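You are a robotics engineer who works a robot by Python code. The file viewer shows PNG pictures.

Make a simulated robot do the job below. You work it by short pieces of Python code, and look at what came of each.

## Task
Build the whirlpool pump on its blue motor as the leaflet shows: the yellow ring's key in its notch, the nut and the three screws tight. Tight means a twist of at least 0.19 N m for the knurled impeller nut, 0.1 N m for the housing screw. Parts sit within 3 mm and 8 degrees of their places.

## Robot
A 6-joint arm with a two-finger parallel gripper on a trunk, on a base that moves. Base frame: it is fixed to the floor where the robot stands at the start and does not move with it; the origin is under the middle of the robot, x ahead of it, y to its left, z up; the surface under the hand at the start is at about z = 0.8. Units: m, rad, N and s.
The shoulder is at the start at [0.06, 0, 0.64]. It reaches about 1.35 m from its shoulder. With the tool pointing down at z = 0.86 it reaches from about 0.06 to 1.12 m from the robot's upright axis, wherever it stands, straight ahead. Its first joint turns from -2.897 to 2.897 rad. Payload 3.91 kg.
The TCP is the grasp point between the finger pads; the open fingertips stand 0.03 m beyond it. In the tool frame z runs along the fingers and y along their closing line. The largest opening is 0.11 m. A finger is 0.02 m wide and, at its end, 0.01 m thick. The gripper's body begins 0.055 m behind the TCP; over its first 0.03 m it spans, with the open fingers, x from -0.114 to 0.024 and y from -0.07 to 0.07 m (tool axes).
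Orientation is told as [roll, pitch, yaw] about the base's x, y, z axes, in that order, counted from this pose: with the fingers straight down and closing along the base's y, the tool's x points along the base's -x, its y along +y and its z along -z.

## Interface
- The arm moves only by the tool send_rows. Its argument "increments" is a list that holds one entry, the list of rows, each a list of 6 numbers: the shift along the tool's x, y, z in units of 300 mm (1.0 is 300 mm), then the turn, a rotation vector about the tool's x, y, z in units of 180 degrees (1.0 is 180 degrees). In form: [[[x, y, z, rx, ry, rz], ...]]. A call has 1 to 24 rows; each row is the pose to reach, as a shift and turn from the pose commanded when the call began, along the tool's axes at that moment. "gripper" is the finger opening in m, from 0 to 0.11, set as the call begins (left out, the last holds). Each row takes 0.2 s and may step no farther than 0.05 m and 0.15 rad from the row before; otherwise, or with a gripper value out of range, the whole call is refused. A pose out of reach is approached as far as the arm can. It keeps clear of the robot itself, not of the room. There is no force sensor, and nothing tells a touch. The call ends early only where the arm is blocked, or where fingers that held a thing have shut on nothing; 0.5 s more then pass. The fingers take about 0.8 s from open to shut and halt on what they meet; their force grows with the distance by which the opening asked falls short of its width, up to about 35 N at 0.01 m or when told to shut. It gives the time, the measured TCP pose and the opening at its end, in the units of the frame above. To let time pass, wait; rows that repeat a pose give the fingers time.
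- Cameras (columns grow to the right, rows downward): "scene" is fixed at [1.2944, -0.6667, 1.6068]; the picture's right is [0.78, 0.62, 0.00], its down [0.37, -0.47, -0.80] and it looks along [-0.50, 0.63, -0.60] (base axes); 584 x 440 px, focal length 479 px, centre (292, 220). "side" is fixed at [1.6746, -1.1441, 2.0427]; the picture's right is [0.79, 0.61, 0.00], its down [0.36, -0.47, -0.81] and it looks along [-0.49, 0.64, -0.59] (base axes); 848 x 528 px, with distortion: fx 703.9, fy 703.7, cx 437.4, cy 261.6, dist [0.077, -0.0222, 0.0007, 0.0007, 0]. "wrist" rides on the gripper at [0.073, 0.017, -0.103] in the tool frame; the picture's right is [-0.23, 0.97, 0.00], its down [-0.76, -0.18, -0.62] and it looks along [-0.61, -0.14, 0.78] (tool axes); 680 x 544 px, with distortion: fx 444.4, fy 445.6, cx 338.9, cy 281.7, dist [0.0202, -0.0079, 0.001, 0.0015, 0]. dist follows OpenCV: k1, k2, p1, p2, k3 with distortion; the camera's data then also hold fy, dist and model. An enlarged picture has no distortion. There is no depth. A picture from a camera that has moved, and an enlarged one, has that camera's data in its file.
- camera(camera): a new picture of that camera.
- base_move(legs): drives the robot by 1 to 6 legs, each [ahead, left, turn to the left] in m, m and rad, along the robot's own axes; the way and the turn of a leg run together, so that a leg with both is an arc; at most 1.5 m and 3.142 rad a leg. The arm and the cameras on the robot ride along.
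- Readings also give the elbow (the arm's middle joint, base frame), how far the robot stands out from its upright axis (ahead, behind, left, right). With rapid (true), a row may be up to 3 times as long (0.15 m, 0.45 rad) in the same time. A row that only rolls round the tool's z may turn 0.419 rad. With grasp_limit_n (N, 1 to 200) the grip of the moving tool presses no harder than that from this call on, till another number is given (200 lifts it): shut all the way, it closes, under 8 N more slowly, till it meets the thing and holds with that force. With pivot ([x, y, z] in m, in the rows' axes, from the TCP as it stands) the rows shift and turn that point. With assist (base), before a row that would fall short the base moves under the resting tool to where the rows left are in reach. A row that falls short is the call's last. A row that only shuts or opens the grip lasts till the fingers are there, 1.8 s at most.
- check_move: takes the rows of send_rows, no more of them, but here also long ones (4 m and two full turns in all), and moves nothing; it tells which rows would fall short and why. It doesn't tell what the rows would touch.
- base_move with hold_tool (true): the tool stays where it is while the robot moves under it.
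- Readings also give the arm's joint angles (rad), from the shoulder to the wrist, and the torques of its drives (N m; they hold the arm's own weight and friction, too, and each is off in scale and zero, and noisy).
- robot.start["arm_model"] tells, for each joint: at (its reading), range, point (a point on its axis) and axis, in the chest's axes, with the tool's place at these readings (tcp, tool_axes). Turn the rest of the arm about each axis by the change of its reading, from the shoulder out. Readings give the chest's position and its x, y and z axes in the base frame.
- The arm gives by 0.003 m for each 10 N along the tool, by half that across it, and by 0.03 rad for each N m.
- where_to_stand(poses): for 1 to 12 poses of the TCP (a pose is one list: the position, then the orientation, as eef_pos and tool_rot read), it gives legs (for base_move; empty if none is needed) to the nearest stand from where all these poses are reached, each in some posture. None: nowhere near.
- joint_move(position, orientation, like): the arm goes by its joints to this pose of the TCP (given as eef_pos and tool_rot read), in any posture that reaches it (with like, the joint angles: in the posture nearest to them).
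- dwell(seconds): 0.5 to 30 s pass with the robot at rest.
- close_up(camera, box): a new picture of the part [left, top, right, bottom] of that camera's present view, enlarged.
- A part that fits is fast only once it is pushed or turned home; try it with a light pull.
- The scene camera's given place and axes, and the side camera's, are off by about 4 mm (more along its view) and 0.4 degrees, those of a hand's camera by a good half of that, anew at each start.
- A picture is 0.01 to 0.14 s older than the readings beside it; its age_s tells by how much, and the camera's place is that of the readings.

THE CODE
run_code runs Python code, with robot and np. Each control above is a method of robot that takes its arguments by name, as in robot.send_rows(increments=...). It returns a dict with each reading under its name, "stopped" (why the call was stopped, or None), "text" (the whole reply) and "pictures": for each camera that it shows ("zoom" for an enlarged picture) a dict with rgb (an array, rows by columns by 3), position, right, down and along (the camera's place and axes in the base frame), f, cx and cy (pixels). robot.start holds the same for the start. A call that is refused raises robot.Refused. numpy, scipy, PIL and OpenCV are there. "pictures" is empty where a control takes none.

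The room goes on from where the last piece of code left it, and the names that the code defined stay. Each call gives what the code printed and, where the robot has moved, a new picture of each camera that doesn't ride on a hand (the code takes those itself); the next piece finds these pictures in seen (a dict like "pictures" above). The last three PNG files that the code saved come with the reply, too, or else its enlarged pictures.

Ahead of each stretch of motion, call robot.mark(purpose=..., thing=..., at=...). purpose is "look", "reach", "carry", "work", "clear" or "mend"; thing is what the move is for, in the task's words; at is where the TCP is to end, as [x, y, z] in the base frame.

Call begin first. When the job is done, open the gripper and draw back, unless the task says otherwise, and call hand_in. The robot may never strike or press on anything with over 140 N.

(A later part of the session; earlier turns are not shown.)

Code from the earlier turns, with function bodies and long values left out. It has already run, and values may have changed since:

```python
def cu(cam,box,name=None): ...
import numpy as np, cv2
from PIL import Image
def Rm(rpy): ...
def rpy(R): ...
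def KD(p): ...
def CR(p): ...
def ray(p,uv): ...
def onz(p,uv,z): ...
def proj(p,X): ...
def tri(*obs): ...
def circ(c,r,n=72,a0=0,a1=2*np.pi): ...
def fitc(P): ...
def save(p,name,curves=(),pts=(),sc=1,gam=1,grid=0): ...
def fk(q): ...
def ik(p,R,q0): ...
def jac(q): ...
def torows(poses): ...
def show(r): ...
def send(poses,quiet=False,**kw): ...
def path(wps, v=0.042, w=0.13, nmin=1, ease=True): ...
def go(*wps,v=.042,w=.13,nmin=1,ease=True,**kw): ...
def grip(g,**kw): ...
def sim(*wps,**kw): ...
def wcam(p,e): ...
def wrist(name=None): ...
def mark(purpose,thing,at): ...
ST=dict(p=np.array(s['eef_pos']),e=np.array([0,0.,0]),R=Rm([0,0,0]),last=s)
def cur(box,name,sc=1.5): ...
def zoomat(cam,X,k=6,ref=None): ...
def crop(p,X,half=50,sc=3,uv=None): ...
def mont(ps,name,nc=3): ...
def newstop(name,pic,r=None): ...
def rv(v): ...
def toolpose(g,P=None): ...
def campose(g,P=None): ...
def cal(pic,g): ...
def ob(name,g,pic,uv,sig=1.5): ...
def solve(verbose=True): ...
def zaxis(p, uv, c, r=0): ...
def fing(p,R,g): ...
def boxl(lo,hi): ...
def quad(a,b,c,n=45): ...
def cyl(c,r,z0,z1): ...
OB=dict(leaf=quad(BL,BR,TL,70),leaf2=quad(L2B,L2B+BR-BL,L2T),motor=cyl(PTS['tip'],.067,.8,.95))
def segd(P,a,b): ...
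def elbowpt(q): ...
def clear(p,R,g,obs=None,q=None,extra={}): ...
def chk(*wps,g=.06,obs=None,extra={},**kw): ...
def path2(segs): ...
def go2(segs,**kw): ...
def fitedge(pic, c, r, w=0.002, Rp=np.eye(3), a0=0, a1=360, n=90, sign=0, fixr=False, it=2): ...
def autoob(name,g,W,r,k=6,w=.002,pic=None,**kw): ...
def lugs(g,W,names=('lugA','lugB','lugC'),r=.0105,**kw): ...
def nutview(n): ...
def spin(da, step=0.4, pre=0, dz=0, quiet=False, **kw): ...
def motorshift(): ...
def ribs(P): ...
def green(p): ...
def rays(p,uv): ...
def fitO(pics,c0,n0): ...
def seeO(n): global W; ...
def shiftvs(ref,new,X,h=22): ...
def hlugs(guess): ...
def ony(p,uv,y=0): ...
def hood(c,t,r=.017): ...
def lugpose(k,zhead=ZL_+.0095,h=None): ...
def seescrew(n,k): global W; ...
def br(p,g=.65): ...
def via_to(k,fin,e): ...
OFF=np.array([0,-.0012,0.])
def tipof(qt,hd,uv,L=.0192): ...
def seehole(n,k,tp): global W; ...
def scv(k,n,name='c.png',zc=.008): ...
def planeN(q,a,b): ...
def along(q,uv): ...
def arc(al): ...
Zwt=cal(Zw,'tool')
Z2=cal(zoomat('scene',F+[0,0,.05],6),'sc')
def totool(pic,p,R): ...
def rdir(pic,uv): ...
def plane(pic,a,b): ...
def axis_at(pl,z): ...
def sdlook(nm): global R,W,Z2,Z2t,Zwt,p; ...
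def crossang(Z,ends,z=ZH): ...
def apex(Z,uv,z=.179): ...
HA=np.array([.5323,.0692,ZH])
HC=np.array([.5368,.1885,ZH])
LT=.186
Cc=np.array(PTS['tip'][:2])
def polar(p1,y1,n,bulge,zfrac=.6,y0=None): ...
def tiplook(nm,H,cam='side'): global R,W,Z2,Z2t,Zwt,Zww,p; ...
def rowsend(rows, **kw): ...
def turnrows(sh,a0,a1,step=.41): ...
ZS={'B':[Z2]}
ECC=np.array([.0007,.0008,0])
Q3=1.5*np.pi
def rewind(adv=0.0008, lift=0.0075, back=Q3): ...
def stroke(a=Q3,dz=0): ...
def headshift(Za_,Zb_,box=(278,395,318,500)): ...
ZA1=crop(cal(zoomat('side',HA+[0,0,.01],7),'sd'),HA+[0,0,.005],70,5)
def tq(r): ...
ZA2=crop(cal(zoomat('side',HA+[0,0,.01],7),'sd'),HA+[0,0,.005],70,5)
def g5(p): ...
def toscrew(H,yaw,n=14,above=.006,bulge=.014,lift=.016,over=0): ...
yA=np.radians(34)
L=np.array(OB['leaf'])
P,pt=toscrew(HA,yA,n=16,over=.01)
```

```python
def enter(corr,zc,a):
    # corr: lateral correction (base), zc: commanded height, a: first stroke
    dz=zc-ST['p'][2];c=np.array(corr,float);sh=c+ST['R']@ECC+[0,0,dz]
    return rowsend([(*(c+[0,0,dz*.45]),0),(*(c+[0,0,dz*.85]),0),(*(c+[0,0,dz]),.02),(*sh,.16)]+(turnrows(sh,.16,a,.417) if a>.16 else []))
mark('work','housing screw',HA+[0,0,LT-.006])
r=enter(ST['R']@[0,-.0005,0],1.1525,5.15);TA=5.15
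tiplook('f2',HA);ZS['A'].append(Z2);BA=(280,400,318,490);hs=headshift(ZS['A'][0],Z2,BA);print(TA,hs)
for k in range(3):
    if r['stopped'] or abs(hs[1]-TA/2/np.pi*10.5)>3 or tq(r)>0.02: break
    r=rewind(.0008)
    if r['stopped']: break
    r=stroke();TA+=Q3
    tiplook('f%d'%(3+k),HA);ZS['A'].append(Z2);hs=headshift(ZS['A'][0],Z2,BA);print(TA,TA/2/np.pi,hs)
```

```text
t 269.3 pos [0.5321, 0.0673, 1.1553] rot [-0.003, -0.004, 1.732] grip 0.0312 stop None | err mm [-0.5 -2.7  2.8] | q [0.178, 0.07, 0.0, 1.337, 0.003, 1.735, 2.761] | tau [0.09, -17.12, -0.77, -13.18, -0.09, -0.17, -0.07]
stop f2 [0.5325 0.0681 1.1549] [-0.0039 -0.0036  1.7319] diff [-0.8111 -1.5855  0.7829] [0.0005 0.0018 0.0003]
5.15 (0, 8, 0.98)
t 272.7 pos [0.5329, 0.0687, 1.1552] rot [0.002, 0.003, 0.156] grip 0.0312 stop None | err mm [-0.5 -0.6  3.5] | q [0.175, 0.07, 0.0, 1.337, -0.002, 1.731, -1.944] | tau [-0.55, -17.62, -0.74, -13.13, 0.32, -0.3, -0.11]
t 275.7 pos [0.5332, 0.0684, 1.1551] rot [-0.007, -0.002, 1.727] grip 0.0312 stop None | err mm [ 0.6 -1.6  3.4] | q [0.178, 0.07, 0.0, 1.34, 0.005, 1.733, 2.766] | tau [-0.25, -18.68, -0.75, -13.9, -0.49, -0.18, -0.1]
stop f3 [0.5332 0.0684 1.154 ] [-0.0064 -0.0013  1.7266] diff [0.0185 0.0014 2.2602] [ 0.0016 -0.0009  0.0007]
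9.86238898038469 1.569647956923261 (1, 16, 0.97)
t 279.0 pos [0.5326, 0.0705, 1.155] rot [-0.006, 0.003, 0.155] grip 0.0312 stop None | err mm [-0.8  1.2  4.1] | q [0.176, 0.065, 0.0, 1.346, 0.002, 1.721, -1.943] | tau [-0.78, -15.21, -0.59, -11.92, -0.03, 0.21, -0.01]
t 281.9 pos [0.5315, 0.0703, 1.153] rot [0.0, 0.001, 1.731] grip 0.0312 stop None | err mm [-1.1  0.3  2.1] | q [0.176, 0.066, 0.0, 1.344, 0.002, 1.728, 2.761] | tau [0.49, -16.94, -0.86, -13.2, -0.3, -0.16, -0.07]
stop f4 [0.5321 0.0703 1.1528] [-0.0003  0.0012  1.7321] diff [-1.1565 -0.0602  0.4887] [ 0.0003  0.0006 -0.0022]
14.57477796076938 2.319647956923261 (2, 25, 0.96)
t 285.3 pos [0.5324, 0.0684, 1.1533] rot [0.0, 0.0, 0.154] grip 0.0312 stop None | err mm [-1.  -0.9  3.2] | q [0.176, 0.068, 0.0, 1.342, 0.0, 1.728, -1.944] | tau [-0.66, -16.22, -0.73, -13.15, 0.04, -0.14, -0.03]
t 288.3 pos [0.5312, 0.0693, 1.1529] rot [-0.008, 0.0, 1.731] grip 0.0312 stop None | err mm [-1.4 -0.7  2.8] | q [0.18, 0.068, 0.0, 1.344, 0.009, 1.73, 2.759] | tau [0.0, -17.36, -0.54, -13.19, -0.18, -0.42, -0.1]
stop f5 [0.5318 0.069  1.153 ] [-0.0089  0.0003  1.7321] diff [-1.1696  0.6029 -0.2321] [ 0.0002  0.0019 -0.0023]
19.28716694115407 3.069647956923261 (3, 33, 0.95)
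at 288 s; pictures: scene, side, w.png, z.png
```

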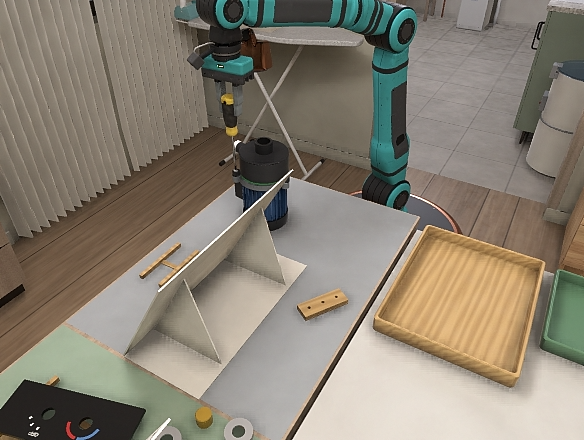

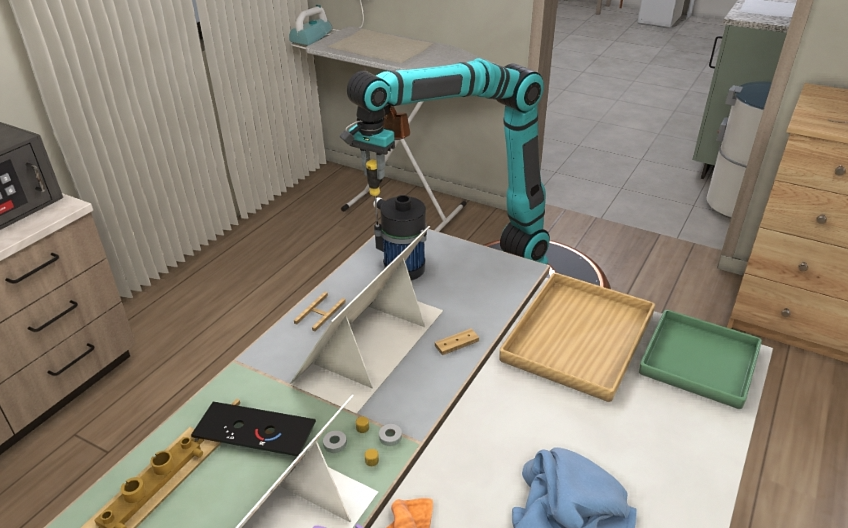

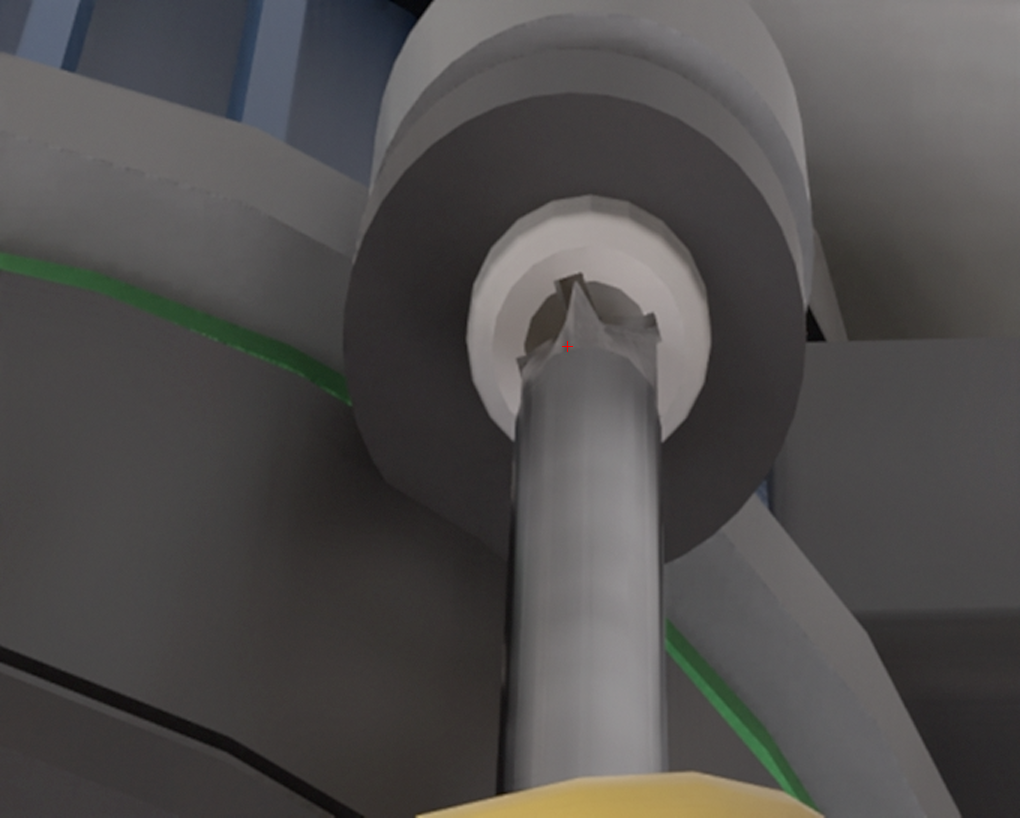

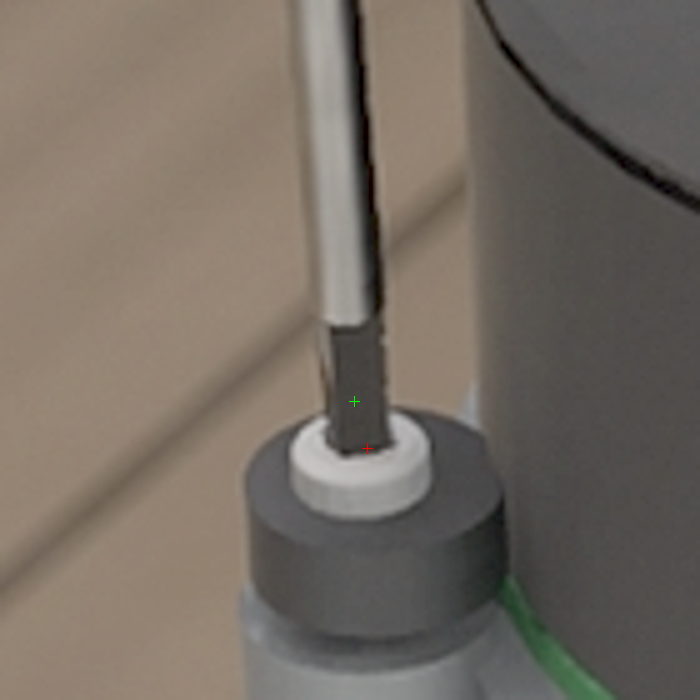

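```python
r=rewind(.002);r=stroke();TA+=Q3
tiplook('f6',HA);ZS['A'].append(Z2);hs=headshift(ZS['A'][0],Z2,BA);print(TA,TA/2/np.pi,hs)
ZH1=cal(zoomat('side',np.r_[Cc,.975],9),'sd');save(ZH1,'h.png',sc=1.8,gam=.6)
```

```text
t 291.9 pos [0.5312, 0.069, 1.1529] rot [-0.002, -0.003, 0.154] grip 0.0312 stop None | err mm [-2.2 -0.3  4.8] | q [0.18, 0.066, 0.0, 1.346, 0.005, 1.724, -1.946] | tau [-0.11, -15.27, -0.73, -10.88, -0.01, -0.15, -0.09]
t 294.9 pos [0.5323, 0.0683, 1.1527] rot [-0.007, -0.001, 1.727] grip 0.0312 stop None | err mm [-0.3 -1.7  4.6] | q [0.18, 0.068, 0.0, 1.346, 0.007, 1.728, 2.765] | tau [0.04, -16.08, -0.82, -12.42, -0.46, -0.11, -0.1]
stop f6 [0.5324 0.0689 1.1521] [-0.0072  0.      1.7261] diff [-0.2464 -1.2535  1.2497] [0.002  0.0008 0.0018]
23.999555921538757 3.819647956923261 (4, 41, 0.94)
at 295 s; pictures: scene, side, w.png, z.png, h.png
```

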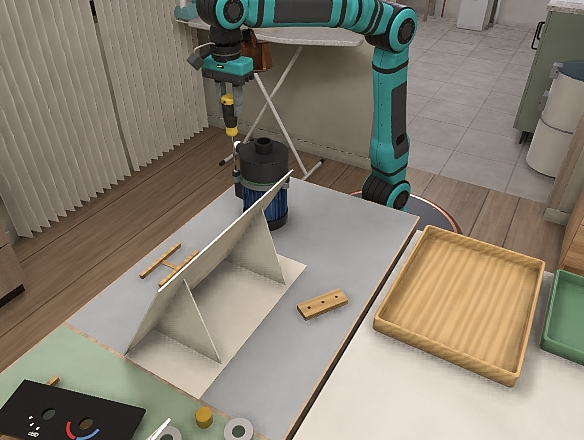

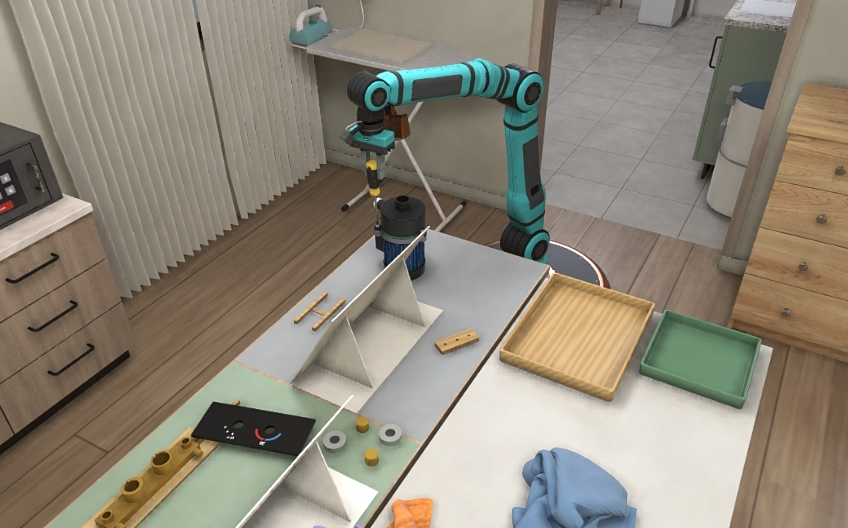

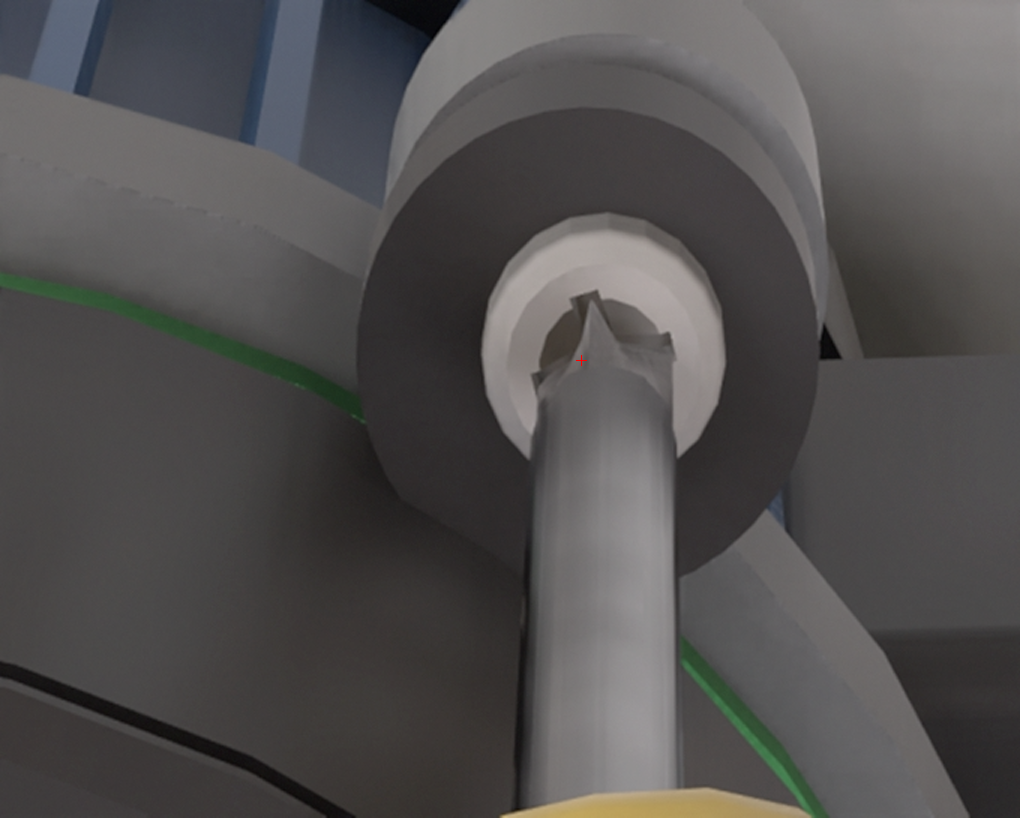

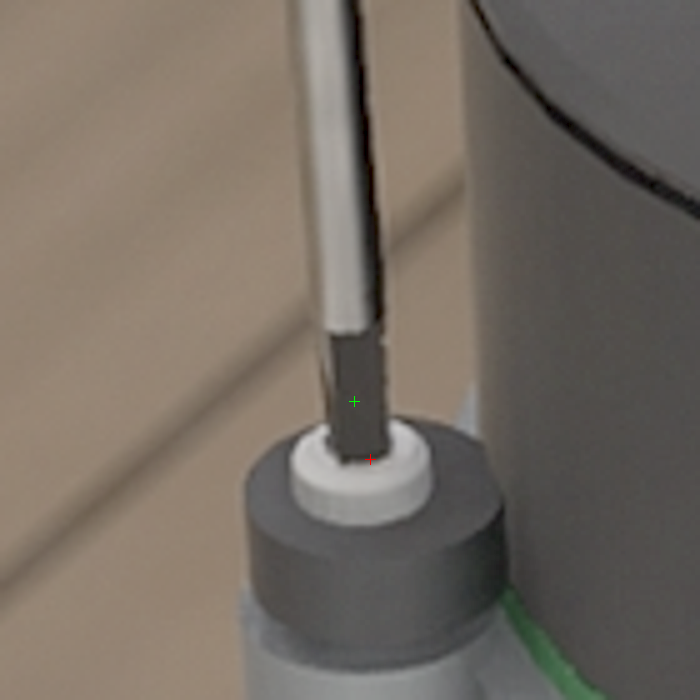

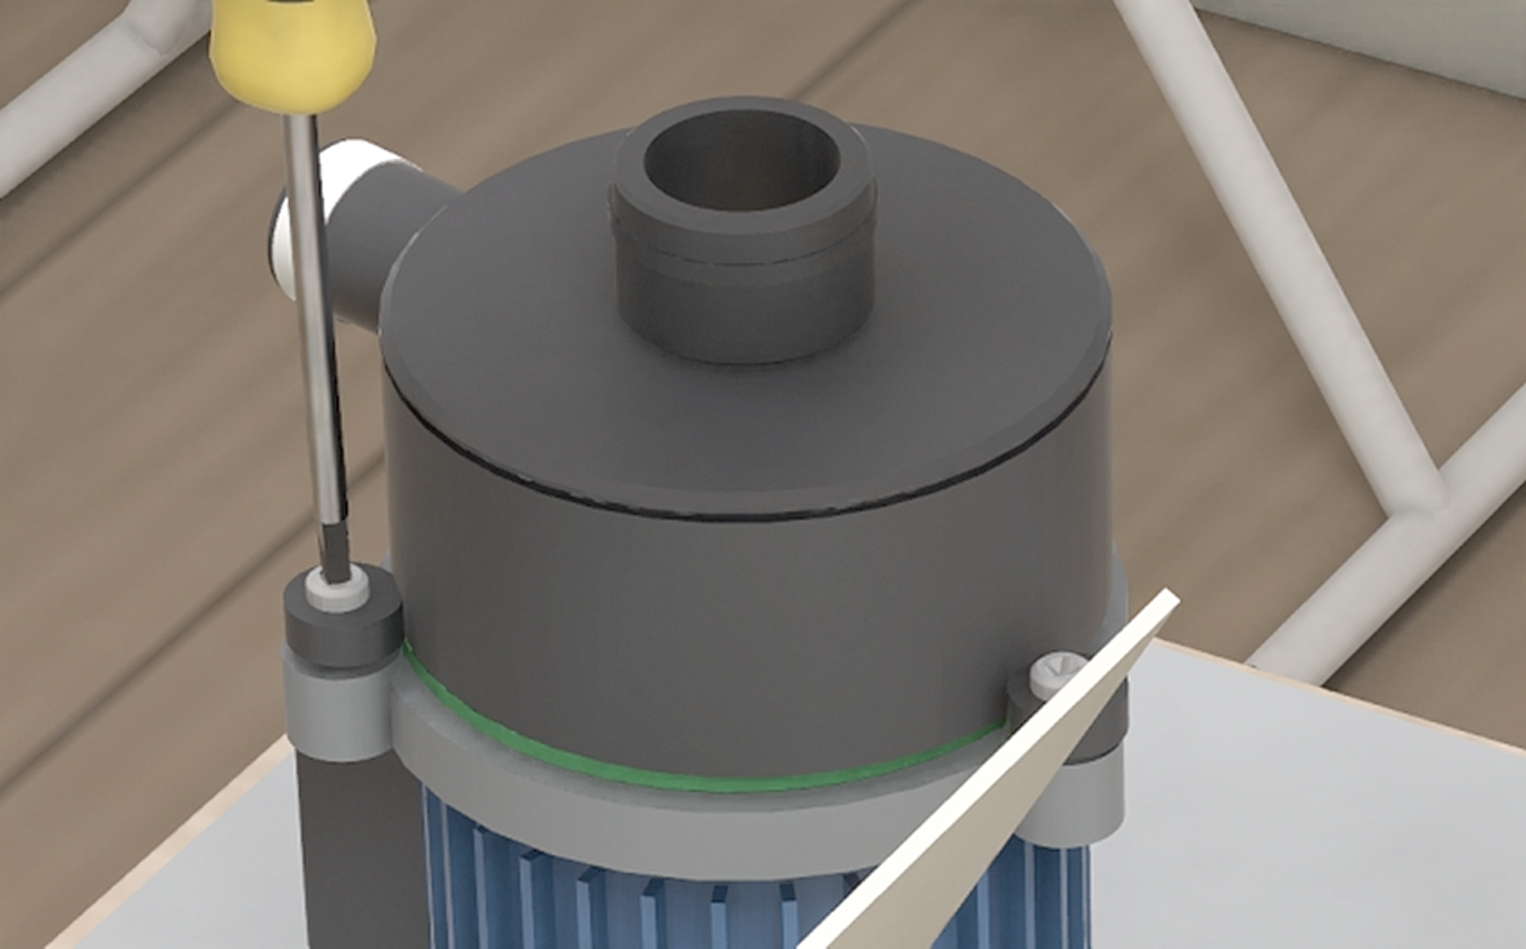

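```python
r=rewind(.0008,lift=.009);r=stroke();TA+=Q3
tiplook('f7',HA);ZS['A'].append(Z2);hs=headshift(ZS['A'][0],Z2,BA);print(TA,TA/2/np.pi,hs)
if not r['stopped'] and abs(hs[1]-TA/2/np.pi*10.6)<3 and tq(r)<0:
    r=rewind(.0015,lift=.009);r=stroke(2.8);TA+=2.8
    tiplook('f8',HA);ZS['A'].append(Z2);hs=headshift(ZS['A'][0],Z2,BA);print(TA,TA/2/np.pi,hs)
ZH1=cal(zoomat('side',np.r_[Cc,.975],9),'sd');save(ZH1,'h.png',sc=1.8,gam=.6)
```

```text
t 298.2 pos [0.5315, 0.0699, 1.1527] rot [-0.008, 0.004, 0.151] grip 0.0312 stop None | err mm [-1.9  0.6  5.4] | q [0.176, 0.063, 0.0, 1.353, 0.0, 1.714, -1.941] | tau [0.07, -15.05, -0.65, -11.54, 0.08, 0.09, -0.09]
t 301.2 pos [0.5318, 0.0692, 1.1519] rot [-0.005, -0.006, 1.729] grip 0.0312 stop None | err mm [-0.8 -0.8  4.6] | q [0.178, 0.07, 0.0, 1.344, 0.003, 1.73, 2.763] | tau [-0.34, -17.37, -0.54, -13.75, 0.13, -0.39, -0.06]
stop f7 [0.5323 0.0689 1.1511] [-0.0051 -0.0058  1.7299] diff [-1.084   0.5742  1.6025] [ 0.0004  0.0002 -0.0018]
28.711944901923445 4.56964795692326 (4, 48, 0.95)
t 304.6 pos [0.5326, 0.0695, 1.15] rot [-0.006, 0.002, 0.155] grip 0.0312 stop None | err mm [-0.8  0.2  4.2] | q [0.176, 0.063, 0.0, 1.353, 0.0, 1.714, -1.944] | tau [-0.84, -14.07, -0.69, -10.66, 0.13, 0.06, -0.04]
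t 306.7 pos [0.5322, 0.0704, 1.1517] rot [-0.006, 0.002, -2.635] grip 0.0312 stop None | err mm [-0.4  0.4  5.9] | q [0.176, 0.068, 0.0, 1.347, -0.002, 1.728, 0.845] | tau [-0.88, -15.08, -0.71, -11.81, 0.01, -0.46, -0.05]
stop f8 [0.5321 0.0697 1.1507] [-0.0057  0.0032 -2.6354] diff [0.262  1.4974 1.9305] [-0.0006  0.0024  0.0007]
31.511944901923446 5.015281797580568 (5, 53, 0.95)
at 307 s; pictures: scene, side, w.png, z.png, h.png
```

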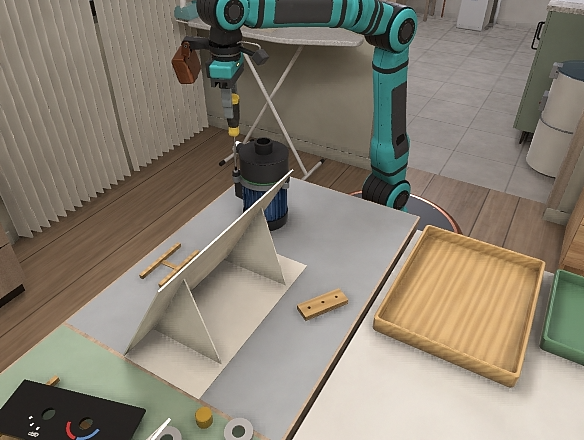

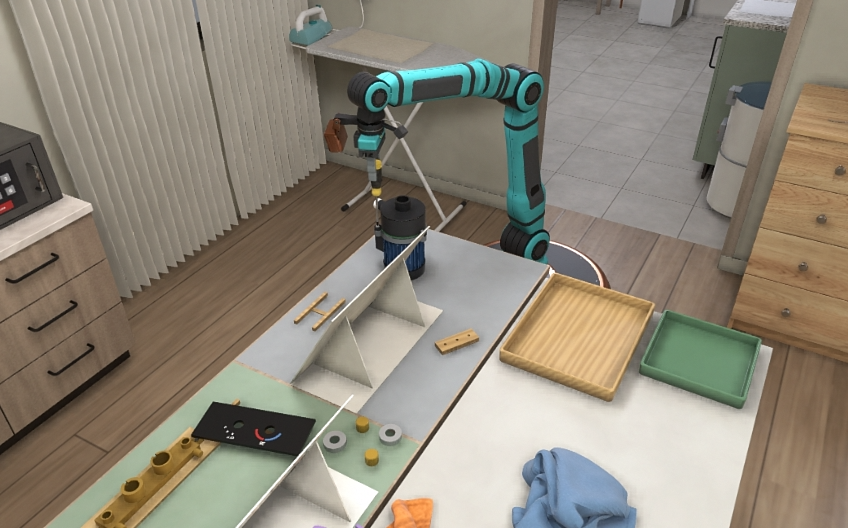

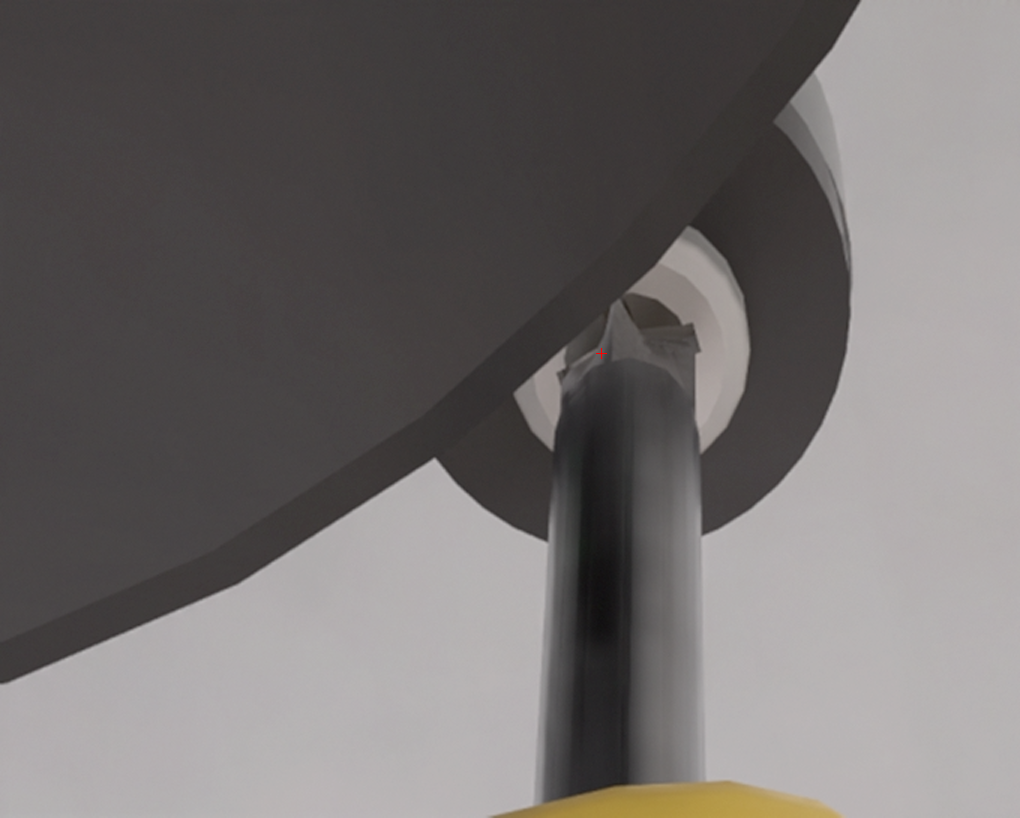

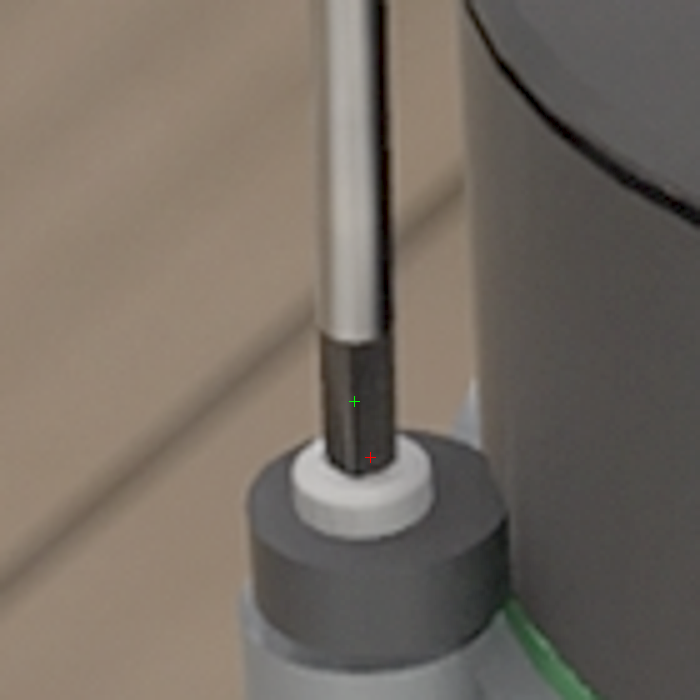

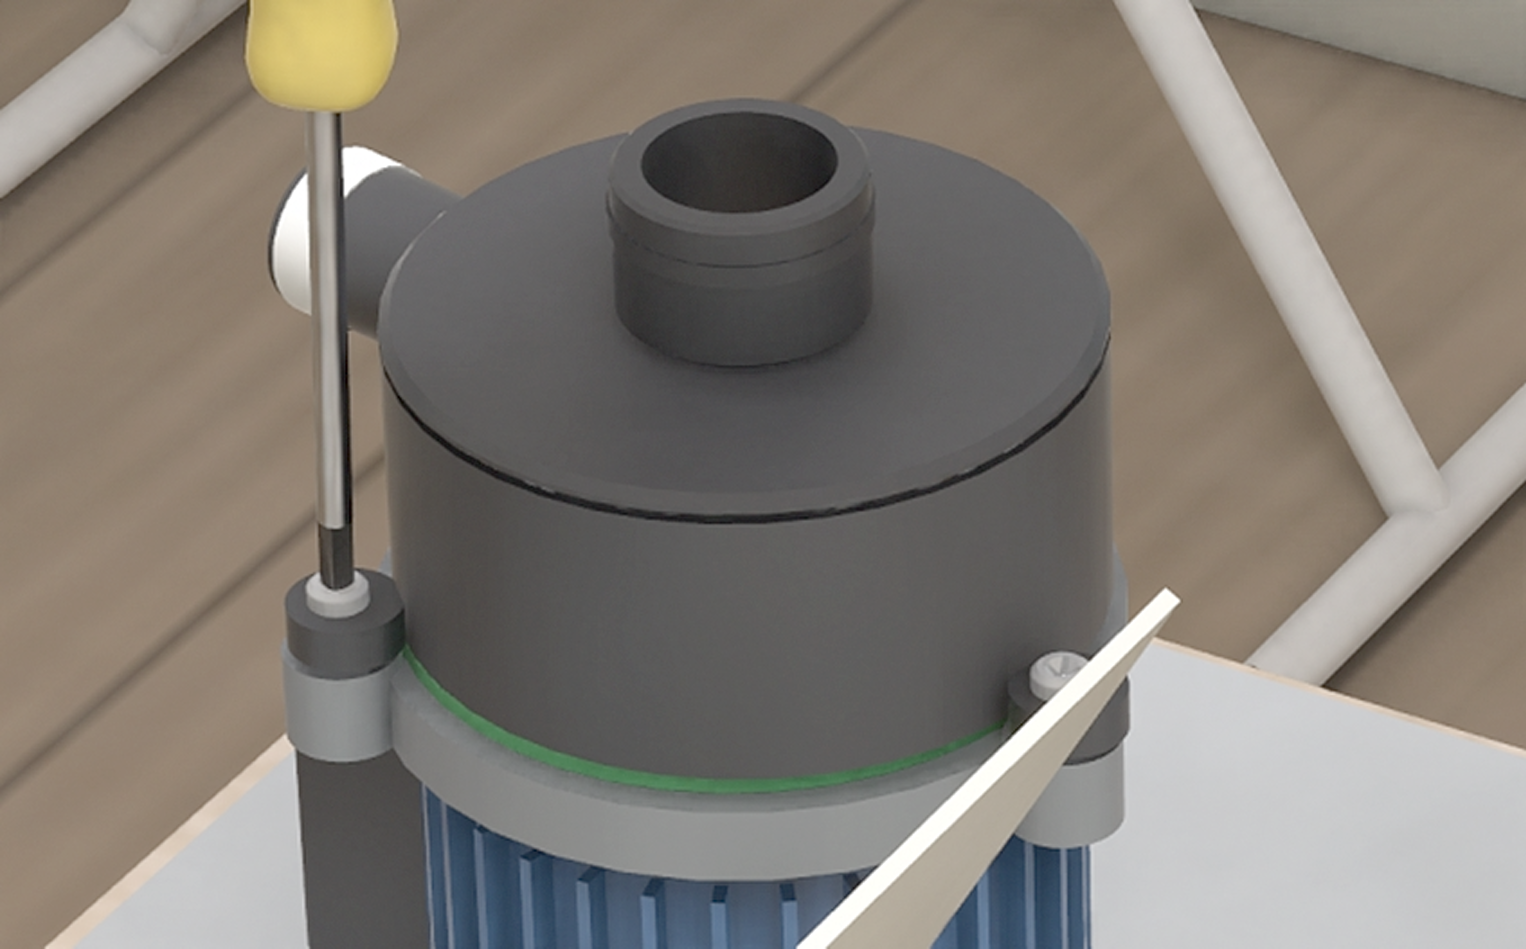

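```python
yAend=ST['e'][2];pAend=ST['p'].copy()
def sm(t): t=min(max(t,0),1);return t*t*(3-2*t)
def hop(H,yaw,n=18,above=.006,ztip=1.035,Rn=None):
    Rn=Rm([0,0,yaw]);pt=H+[0,0,LT+above]-OFF-Rn@ECC
    p_,y0=ST['p'].copy(),ST['e'][2];zt=ztip+LT
    P=[(p_+[0,0,.011],ST['R'])]
    for i in range(1,n+1):
        t=i/n;s=sm((t-.12)/.72);xy=p_[:2]+(pt[:2]-p_[:2])*s
        z=p_[2]+.011+(zt-p_[2]-.011)*np.sin(np.pi/2*min(t/.28,1)) if t<.5 else zt+(pt[2]-zt)*sm((t-.64)/.36)
        P.append((np.r_[xy,z],Rm([0,0,y0+(yaw-y0)*(.5*t+.5*sm(t))])))
    q=np.array(ST['last']['joint angles'])
    for pp,RR in P: q,er=ik(pp,RR,q)
    L=np.vstack([OB['hous'],OB['leaf']])
    print('q end',q.round(2),'clear',[round(min(np.linalg.norm(L-(pp-[0,0,s]),axis=1).min() for s in np.arange(.09,.187,.006))*1e3) for pp,_ in P]);return P,pt
yC=np.radians(49.5)
P,pt=hop(HC,yC)
print(np.array([pp for pp,_ in P]).round(3)-[0,0,LT],np.array(OB['hous']).min(0),np.array(OB['hous']).max(0))
mark('carry','screwdriver',pt)
r=send(P,rapid=True);ST['e']=np.array([0,0,yC])
tiplook('g1',HC)
```

```text
q end [ 0.22 -0.13  0.    1.54 -0.    1.73 -2.69] clear [9, 9, 9, 12, 19, 22, 22, 22, 19, 18, 22, 22, 22, 15, 8, 10, 9, 9, 9]
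[[0.533 0.07  0.971]
 [0.533 0.07  0.99 ]
 [0.533 0.07  1.008]
 [0.533 0.071 1.022]
 [0.533 0.077 1.032]
 [0.533 0.085 1.035]
 [0.534 0.095 1.035]
 [0.534 0.108 1.035]
 [0.535 0.121 1.035]
 [0.535 0.135 1.035]
 [0.536 0.148 1.035]
 [0.537 0.161 1.035]
 [0.537 0.172 1.034]
 [0.537 0.181 1.027]
 [0.538 0.187 1.016]
 [0.538 0.19  1.003]
 [0.538 0.19  0.99 ]
 [0.538 0.19  0.981]
 [0.538 0.19  0.977]] [0.4764 0.059  0.935 ] [0.6599 0.1996 1.0395]
t 311.0 pos [0.5361, 0.1878, 1.1622] rot [-0.005, -0.003, 0.862] grip 0.0312 stop None | err mm [-1.8 -1.9 -0.8] | q [0.222, -0.127, 0.0, 1.532, 0.005, 1.733, -2.697] | tau [-0.88, -12.66, -0.8, -17.47, -0.09, -0.1, -0.03]
stop g1 [0.5357 0.1874 1.1619] [-0.0039 -0.0018  0.8624] diff [0.8423 0.7357 0.5996] [ 0.0004 -0.0031 -0.0009]
at 311 s; pictures: scene, side, w.png, z.png
```

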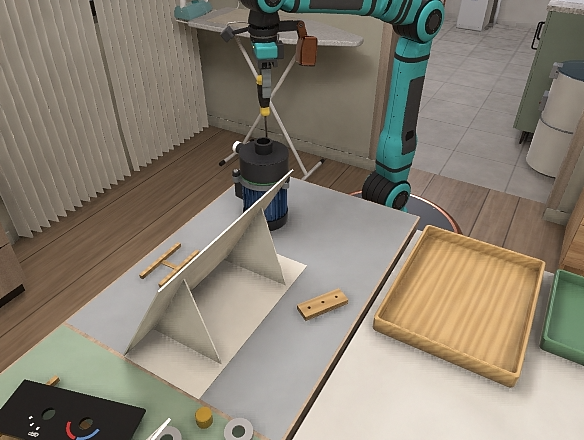

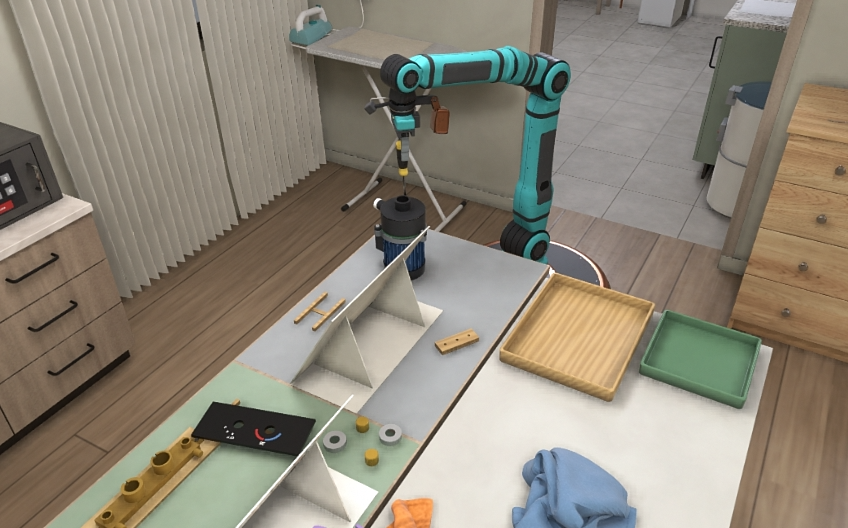

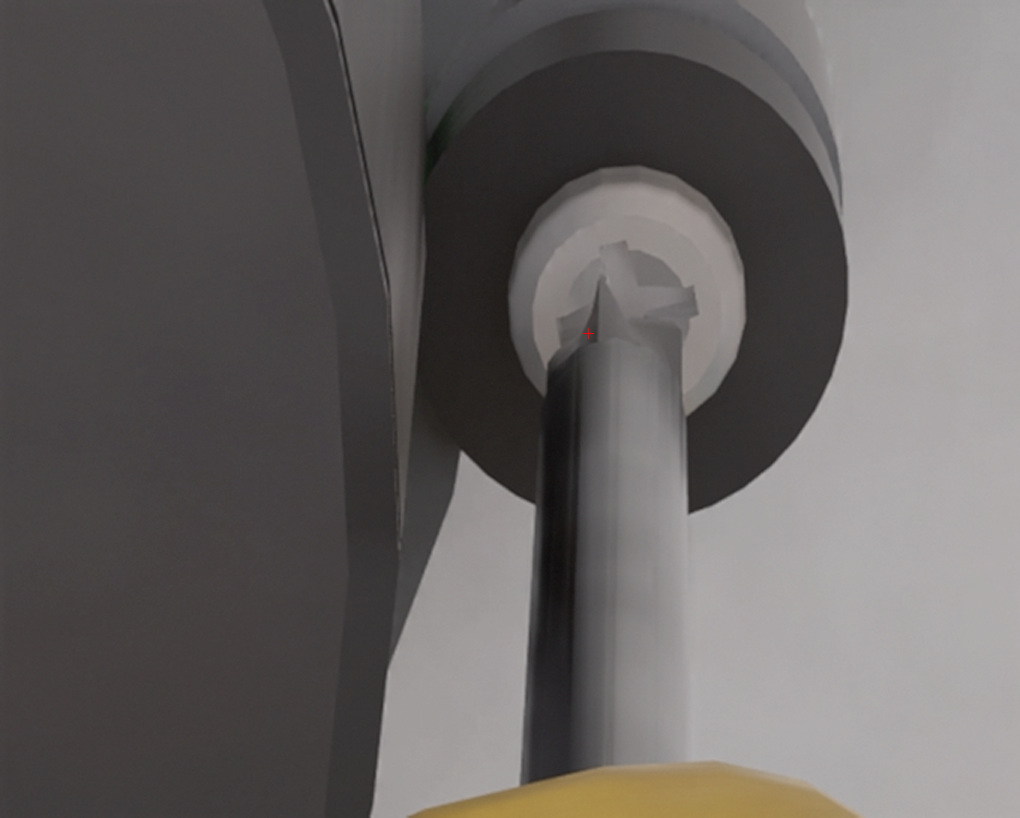

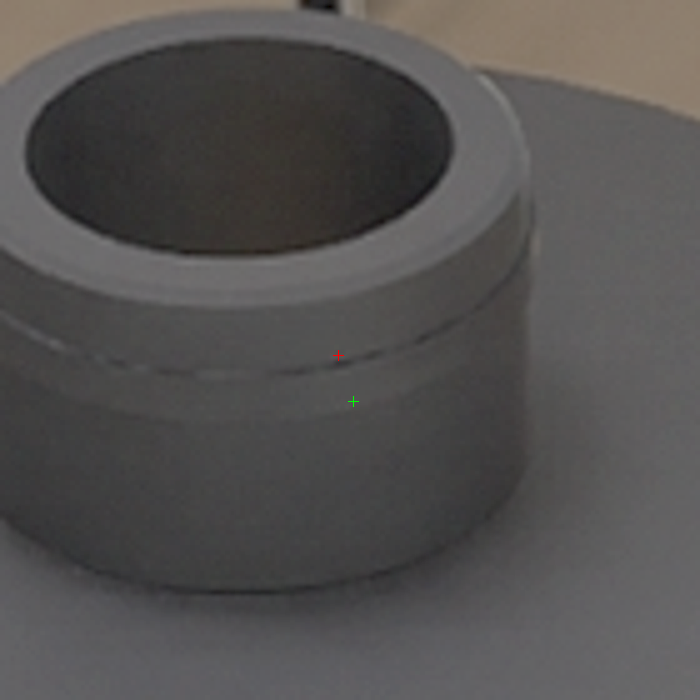

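```python
def handle(H):
    X=H+[0,0,.098];return crop(cal(zoomat('side',X,7),'sd'),X,70,5)
def hlow(Z):
    a=Z['rgb'].astype(float);m=((a[...,0]+a[...,1])/2-a[...,2]>45)&(a[...,1]>.7*a[...,0]);rows=np.where(m.sum(1)>130)[0];return rows.max()
mark('work','housing screw',HC+[0,0,LT-.006])
r=enter(ST['R']@[0,.0007,0],1.1525,5.45);TC=5.45
tiplook('g2',HC);ZS['C']=[handle(HC)];h0=hlow(ZS['C'][0]);print(TC,h0);WC=[Zwt]
for k in range(3):
    if r['stopped'] or tq(r)>0.02 or abs(hlow(ZS['C'][-1])-h0-7.7*k)>4: break
    r=rewind(.0012,lift=.0085)
    if r['stopped']: break
    r=stroke();TC+=Q3
    tiplook('g%d'%(3+k),HC);ZS['C'].append(handle(HC));WC.append(Zwt);print(TC,TC/2/np.pi,hlow(ZS['C'][-1])-h0)
save(ZS['C'][-1],'z.png')
```

```text
t 314.8 pos [0.5366, 0.1896, 1.1555] rot [-0.007, 0.005, 1.702] grip 0.0312 stop None | err mm [ 0.3 -0.6  3. ] | q [0.225, -0.133, 0.0, 1.553, 0.009, 1.716, 2.745] | tau [0.02, -8.86, -0.64, -13.4, -0.62, 0.13, -0.1]
stop g2 [0.5374 0.1895 1.1548] [-0.0065  0.0055  1.7026] diff [-1.5009  0.1216  1.3294] [ 0.0011 -0.0009 -0.0012]
5.45 398
t 318.2 pos [0.5364, 0.1899, 1.1552] rot [-0.006, 0.003, 0.125] grip 0.0312 stop None | err mm [-0.7  0.5  3.9] | q [0.22, -0.134, 0.0, 1.555, 0.0, 1.71, -1.957] | tau [-0.41, -8.31, -0.83, -12.94, -0.21, 0.49, -0.1]
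t 321.0 pos [0.5362, 0.1892, 1.1533] rot [-0.005, 0.004, 1.706] grip 0.0312 stop None | err mm [-0.1 -1.   2. ] | q [0.223, -0.133, 0.0, 1.553, 0.007, 1.716, 2.745] | tau [0.69, -8.26, -0.6, -11.63, -0.61, -0.06, -0.09]
stop g3 [0.5365 0.1892 1.1531] [-0.0051  0.0042  1.7039] diff [-0.6053  0.0735  0.4227] [0.0003 0.0003 0.0041]
10.16238898038469 1.6173944398508298 9
t 324.4 pos [0.536, 0.1889, 1.1533] rot [-0.007, -0.001, 0.125] grip 0.0312 stop None | err mm [-1.1 -0.5  3.2] | q [0.222, -0.133, 0.0, 1.555, 0.003, 1.712, -1.96] | tau [-0.19, -6.2, -0.73, -11.23, -0.03, 0.06, -0.07]
t 327.3 pos [0.5358, 0.1898, 1.153] rot [-0.008, 0.002, 1.701] grip 0.0312 stop None | err mm [-0.5 -0.4  2.9] | q [0.223, -0.129, 0.0, 1.553, 0.007, 1.717, 2.745] | tau [0.47, -7.38, -0.76, -12.13, -0.35, -0.01, -0.12]
stop g4 [0.5365 0.1893 1.1531] [-0.0072  0.0019  1.7014] diff [-1.3896  0.994  -0.1853] [-0.0001 -0.0017 -0.0008]
14.87477796076938 2.36739443985083 19
t 330.7 pos [0.5375, 0.1886, 1.1545] rot [-0.003, 0.005, 0.125] grip 0.0312 stop None | err mm [ 0.4 -0.8  5.6] | q [0.215, -0.133, 0.0, 1.555, -0.003, 1.712, -1.955] | tau [-0.75, -6.62, -0.72, -11.67, 0.13, 0.06, -0.05]
t 333.6 pos [0.536, 0.1907, 1.1527] rot [-0.002, 0.004, 1.7] grip 0.0312 stop None | err mm [-0.3  0.5  3.8] | q [0.22, -0.134, 0.0, 1.559, 0.003, 1.71, 2.751] | tau [0.1, -6.55, -0.65, -11.08, -0.18, -0.05, -0.09]
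stop g5 [0.5369 0.1909 1.1523] [-0.002   0.005   1.6997] diff [-1.8705 -0.3835  0.8073] [0.0021 0.0002 0.0005]
19.58716694115407 3.11739443985083 26
at 334 s; pictures: scene, side, w.png, z.png
```

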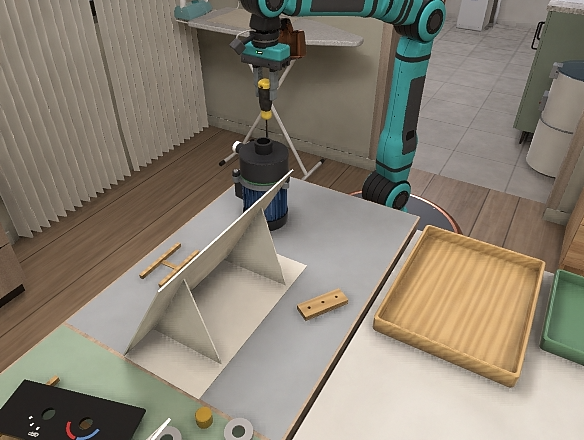

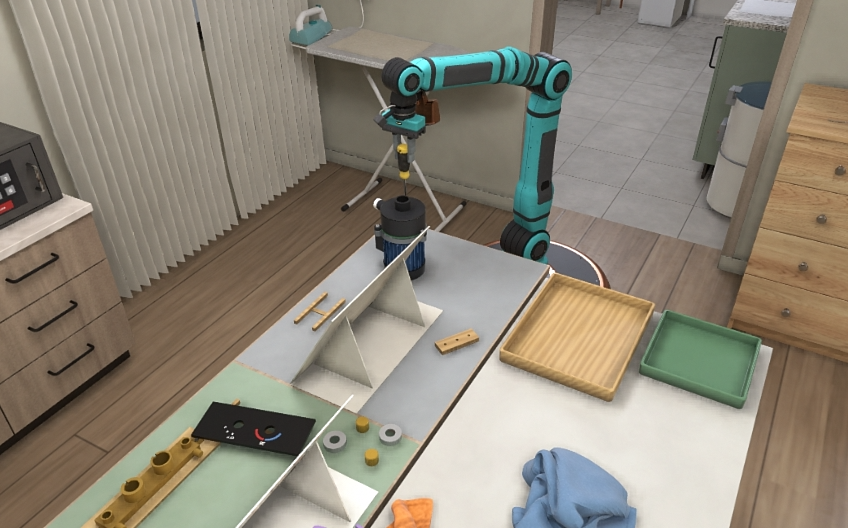

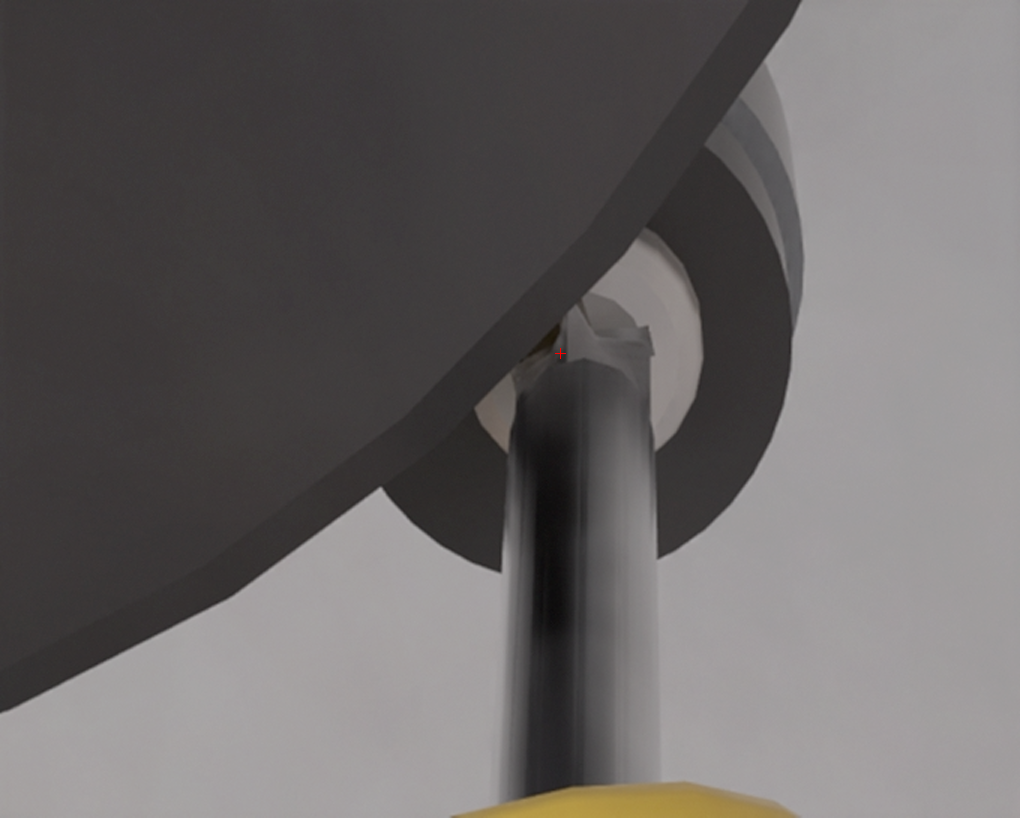

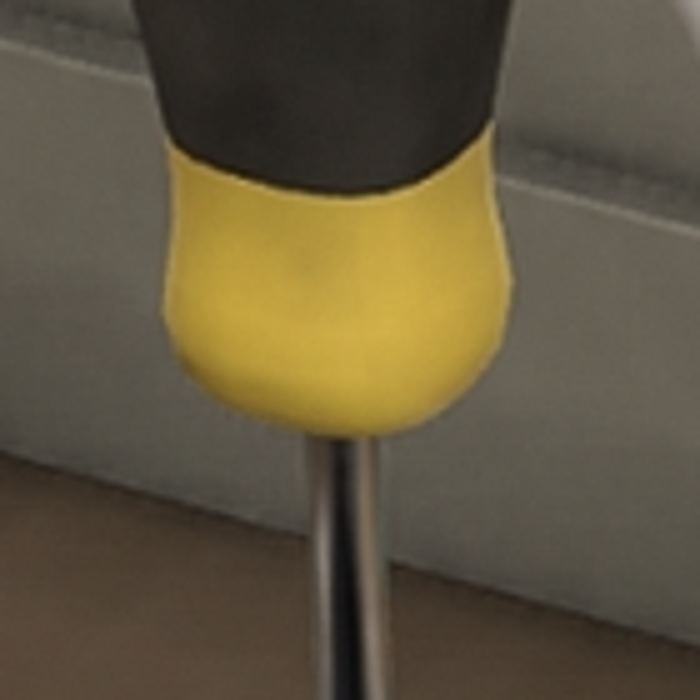

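```python
for k in range(2):
    r=rewind(.0013,lift=.0095)
    if r['stopped']: break
    r=stroke();TC+=Q3
    tiplook('g%d'%(6+k),HC);ZS['C'].append(handle(HC));WC.append(Zwt);print(TC,TC/2/np.pi,hlow(ZS['C'][-1])-h0)
    if r['stopped'] or tq(r)>0.0 or not 4<hlow(ZS['C'][-1])-hlow(ZS['C'][-2])<13: break
else:
    r=rewind(.0012,lift=.01);r=stroke(2.4);TC+=2.4
    tiplook('g8',HC);ZS['C'].append(handle(HC));WC.append(Zwt);print(TC,TC/2/np.pi,hlow(ZS['C'][-1])-h0)
ZH1=cal(zoomat('side',np.r_[Cc,.975],9),'sd');save(ZH1,'z.png',sc=1.8,gam=.6)
```

```text
t 337.0 pos [0.5361, 0.1906, 1.1526] rot [-0.01, 0.004, 0.128] grip 0.0312 stop None | err mm [-1.   1.2  5. ] | q [0.22, -0.136, 0.0, 1.56, 0.0, 1.705, -1.96] | tau [-0.58, -5.79, -0.68, -10.95, 0.07, 0.06, -0.09]
t 339.9 pos [0.5349, 0.1886, 1.1514] rot [-0.009, 0.003, 1.699] grip 0.0312 stop None | err mm [-1.4 -1.6  3.8] | q [0.225, -0.131, 0.0, 1.557, 0.01, 1.714, 2.747] | tau [0.29, -7.2, -0.59, -10.15, -0.47, -0.04, -0.17]
stop g6 [0.5353 0.1892 1.1515] [-0.009   0.0031  1.6993] diff [-0.8516 -1.2803 -0.1314] [ 0.0001  0.0001 -0.0006]
24.29955592153876 3.86739443985083 33
t 343.2 pos [0.5372, 0.1901, 1.1519] rot [-0.01, -0.002, 0.127] grip 0.0312 stop None | err mm [0.1 0.7 5.6] | q [0.223, -0.136, 0.0, 1.562, 0.007, 1.703, -1.963] | tau [-0.58, -5.43, -0.73, -10.66, -0.08, 0.24, -0.06]
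t 346.2 pos [0.5363, 0.1904, 1.1511] rot [-0.003, 0.006, 1.697] grip 0.0312 stop None | err mm [0.  0.2 4.8] | q [0.223, -0.134, 0.0, 1.562, 0.007, 1.709, 2.751] | tau [-0.28, -6.15, -0.68, -11.04, -0.48, 0.07, -0.18]
stop g7 [0.5364 0.1902 1.1511] [-0.0047  0.0068  1.6966] diff [-0.1926  0.4317 -0.0672] [0.0011 0.0036 0.0008]
29.01194490192345 4.6173944398508295 40
t 349.7 pos [0.5367, 0.1903, 1.151] rot [-0.01, 0.0, 0.126] grip 0.0312 stop None | err mm [-0.4  0.9  5.9] | q [0.222, -0.136, 0.0, 1.564, 0.005, 1.703, -1.96] | tau [-0.26, -5.5, -0.65, -8.32, -0.17, 0.22, -0.11]
t 351.6 pos [0.5362, 0.1902, 1.1506] rot [-0.001, -0.005, -2.266] grip 0.0312 stop None | err mm [-0.1  0.   5.5] | q [0.22, -0.134, 0.0, 1.562, -0.002, 1.709, 0.435] | tau [-0.91, -6.7, -0.58, -9.31, -0.03, -0.13, -0.01]
stop g8 [0.5364 0.1897 1.1501] [-0.     -0.005  -2.2666] diff [-0.4767  1.0543  1.0499] [0.0013 0.0015 0.0012]
31.411944901923448 4.999366303271378 24
at 352 s; pictures: scene, side, w.png, z.png
```

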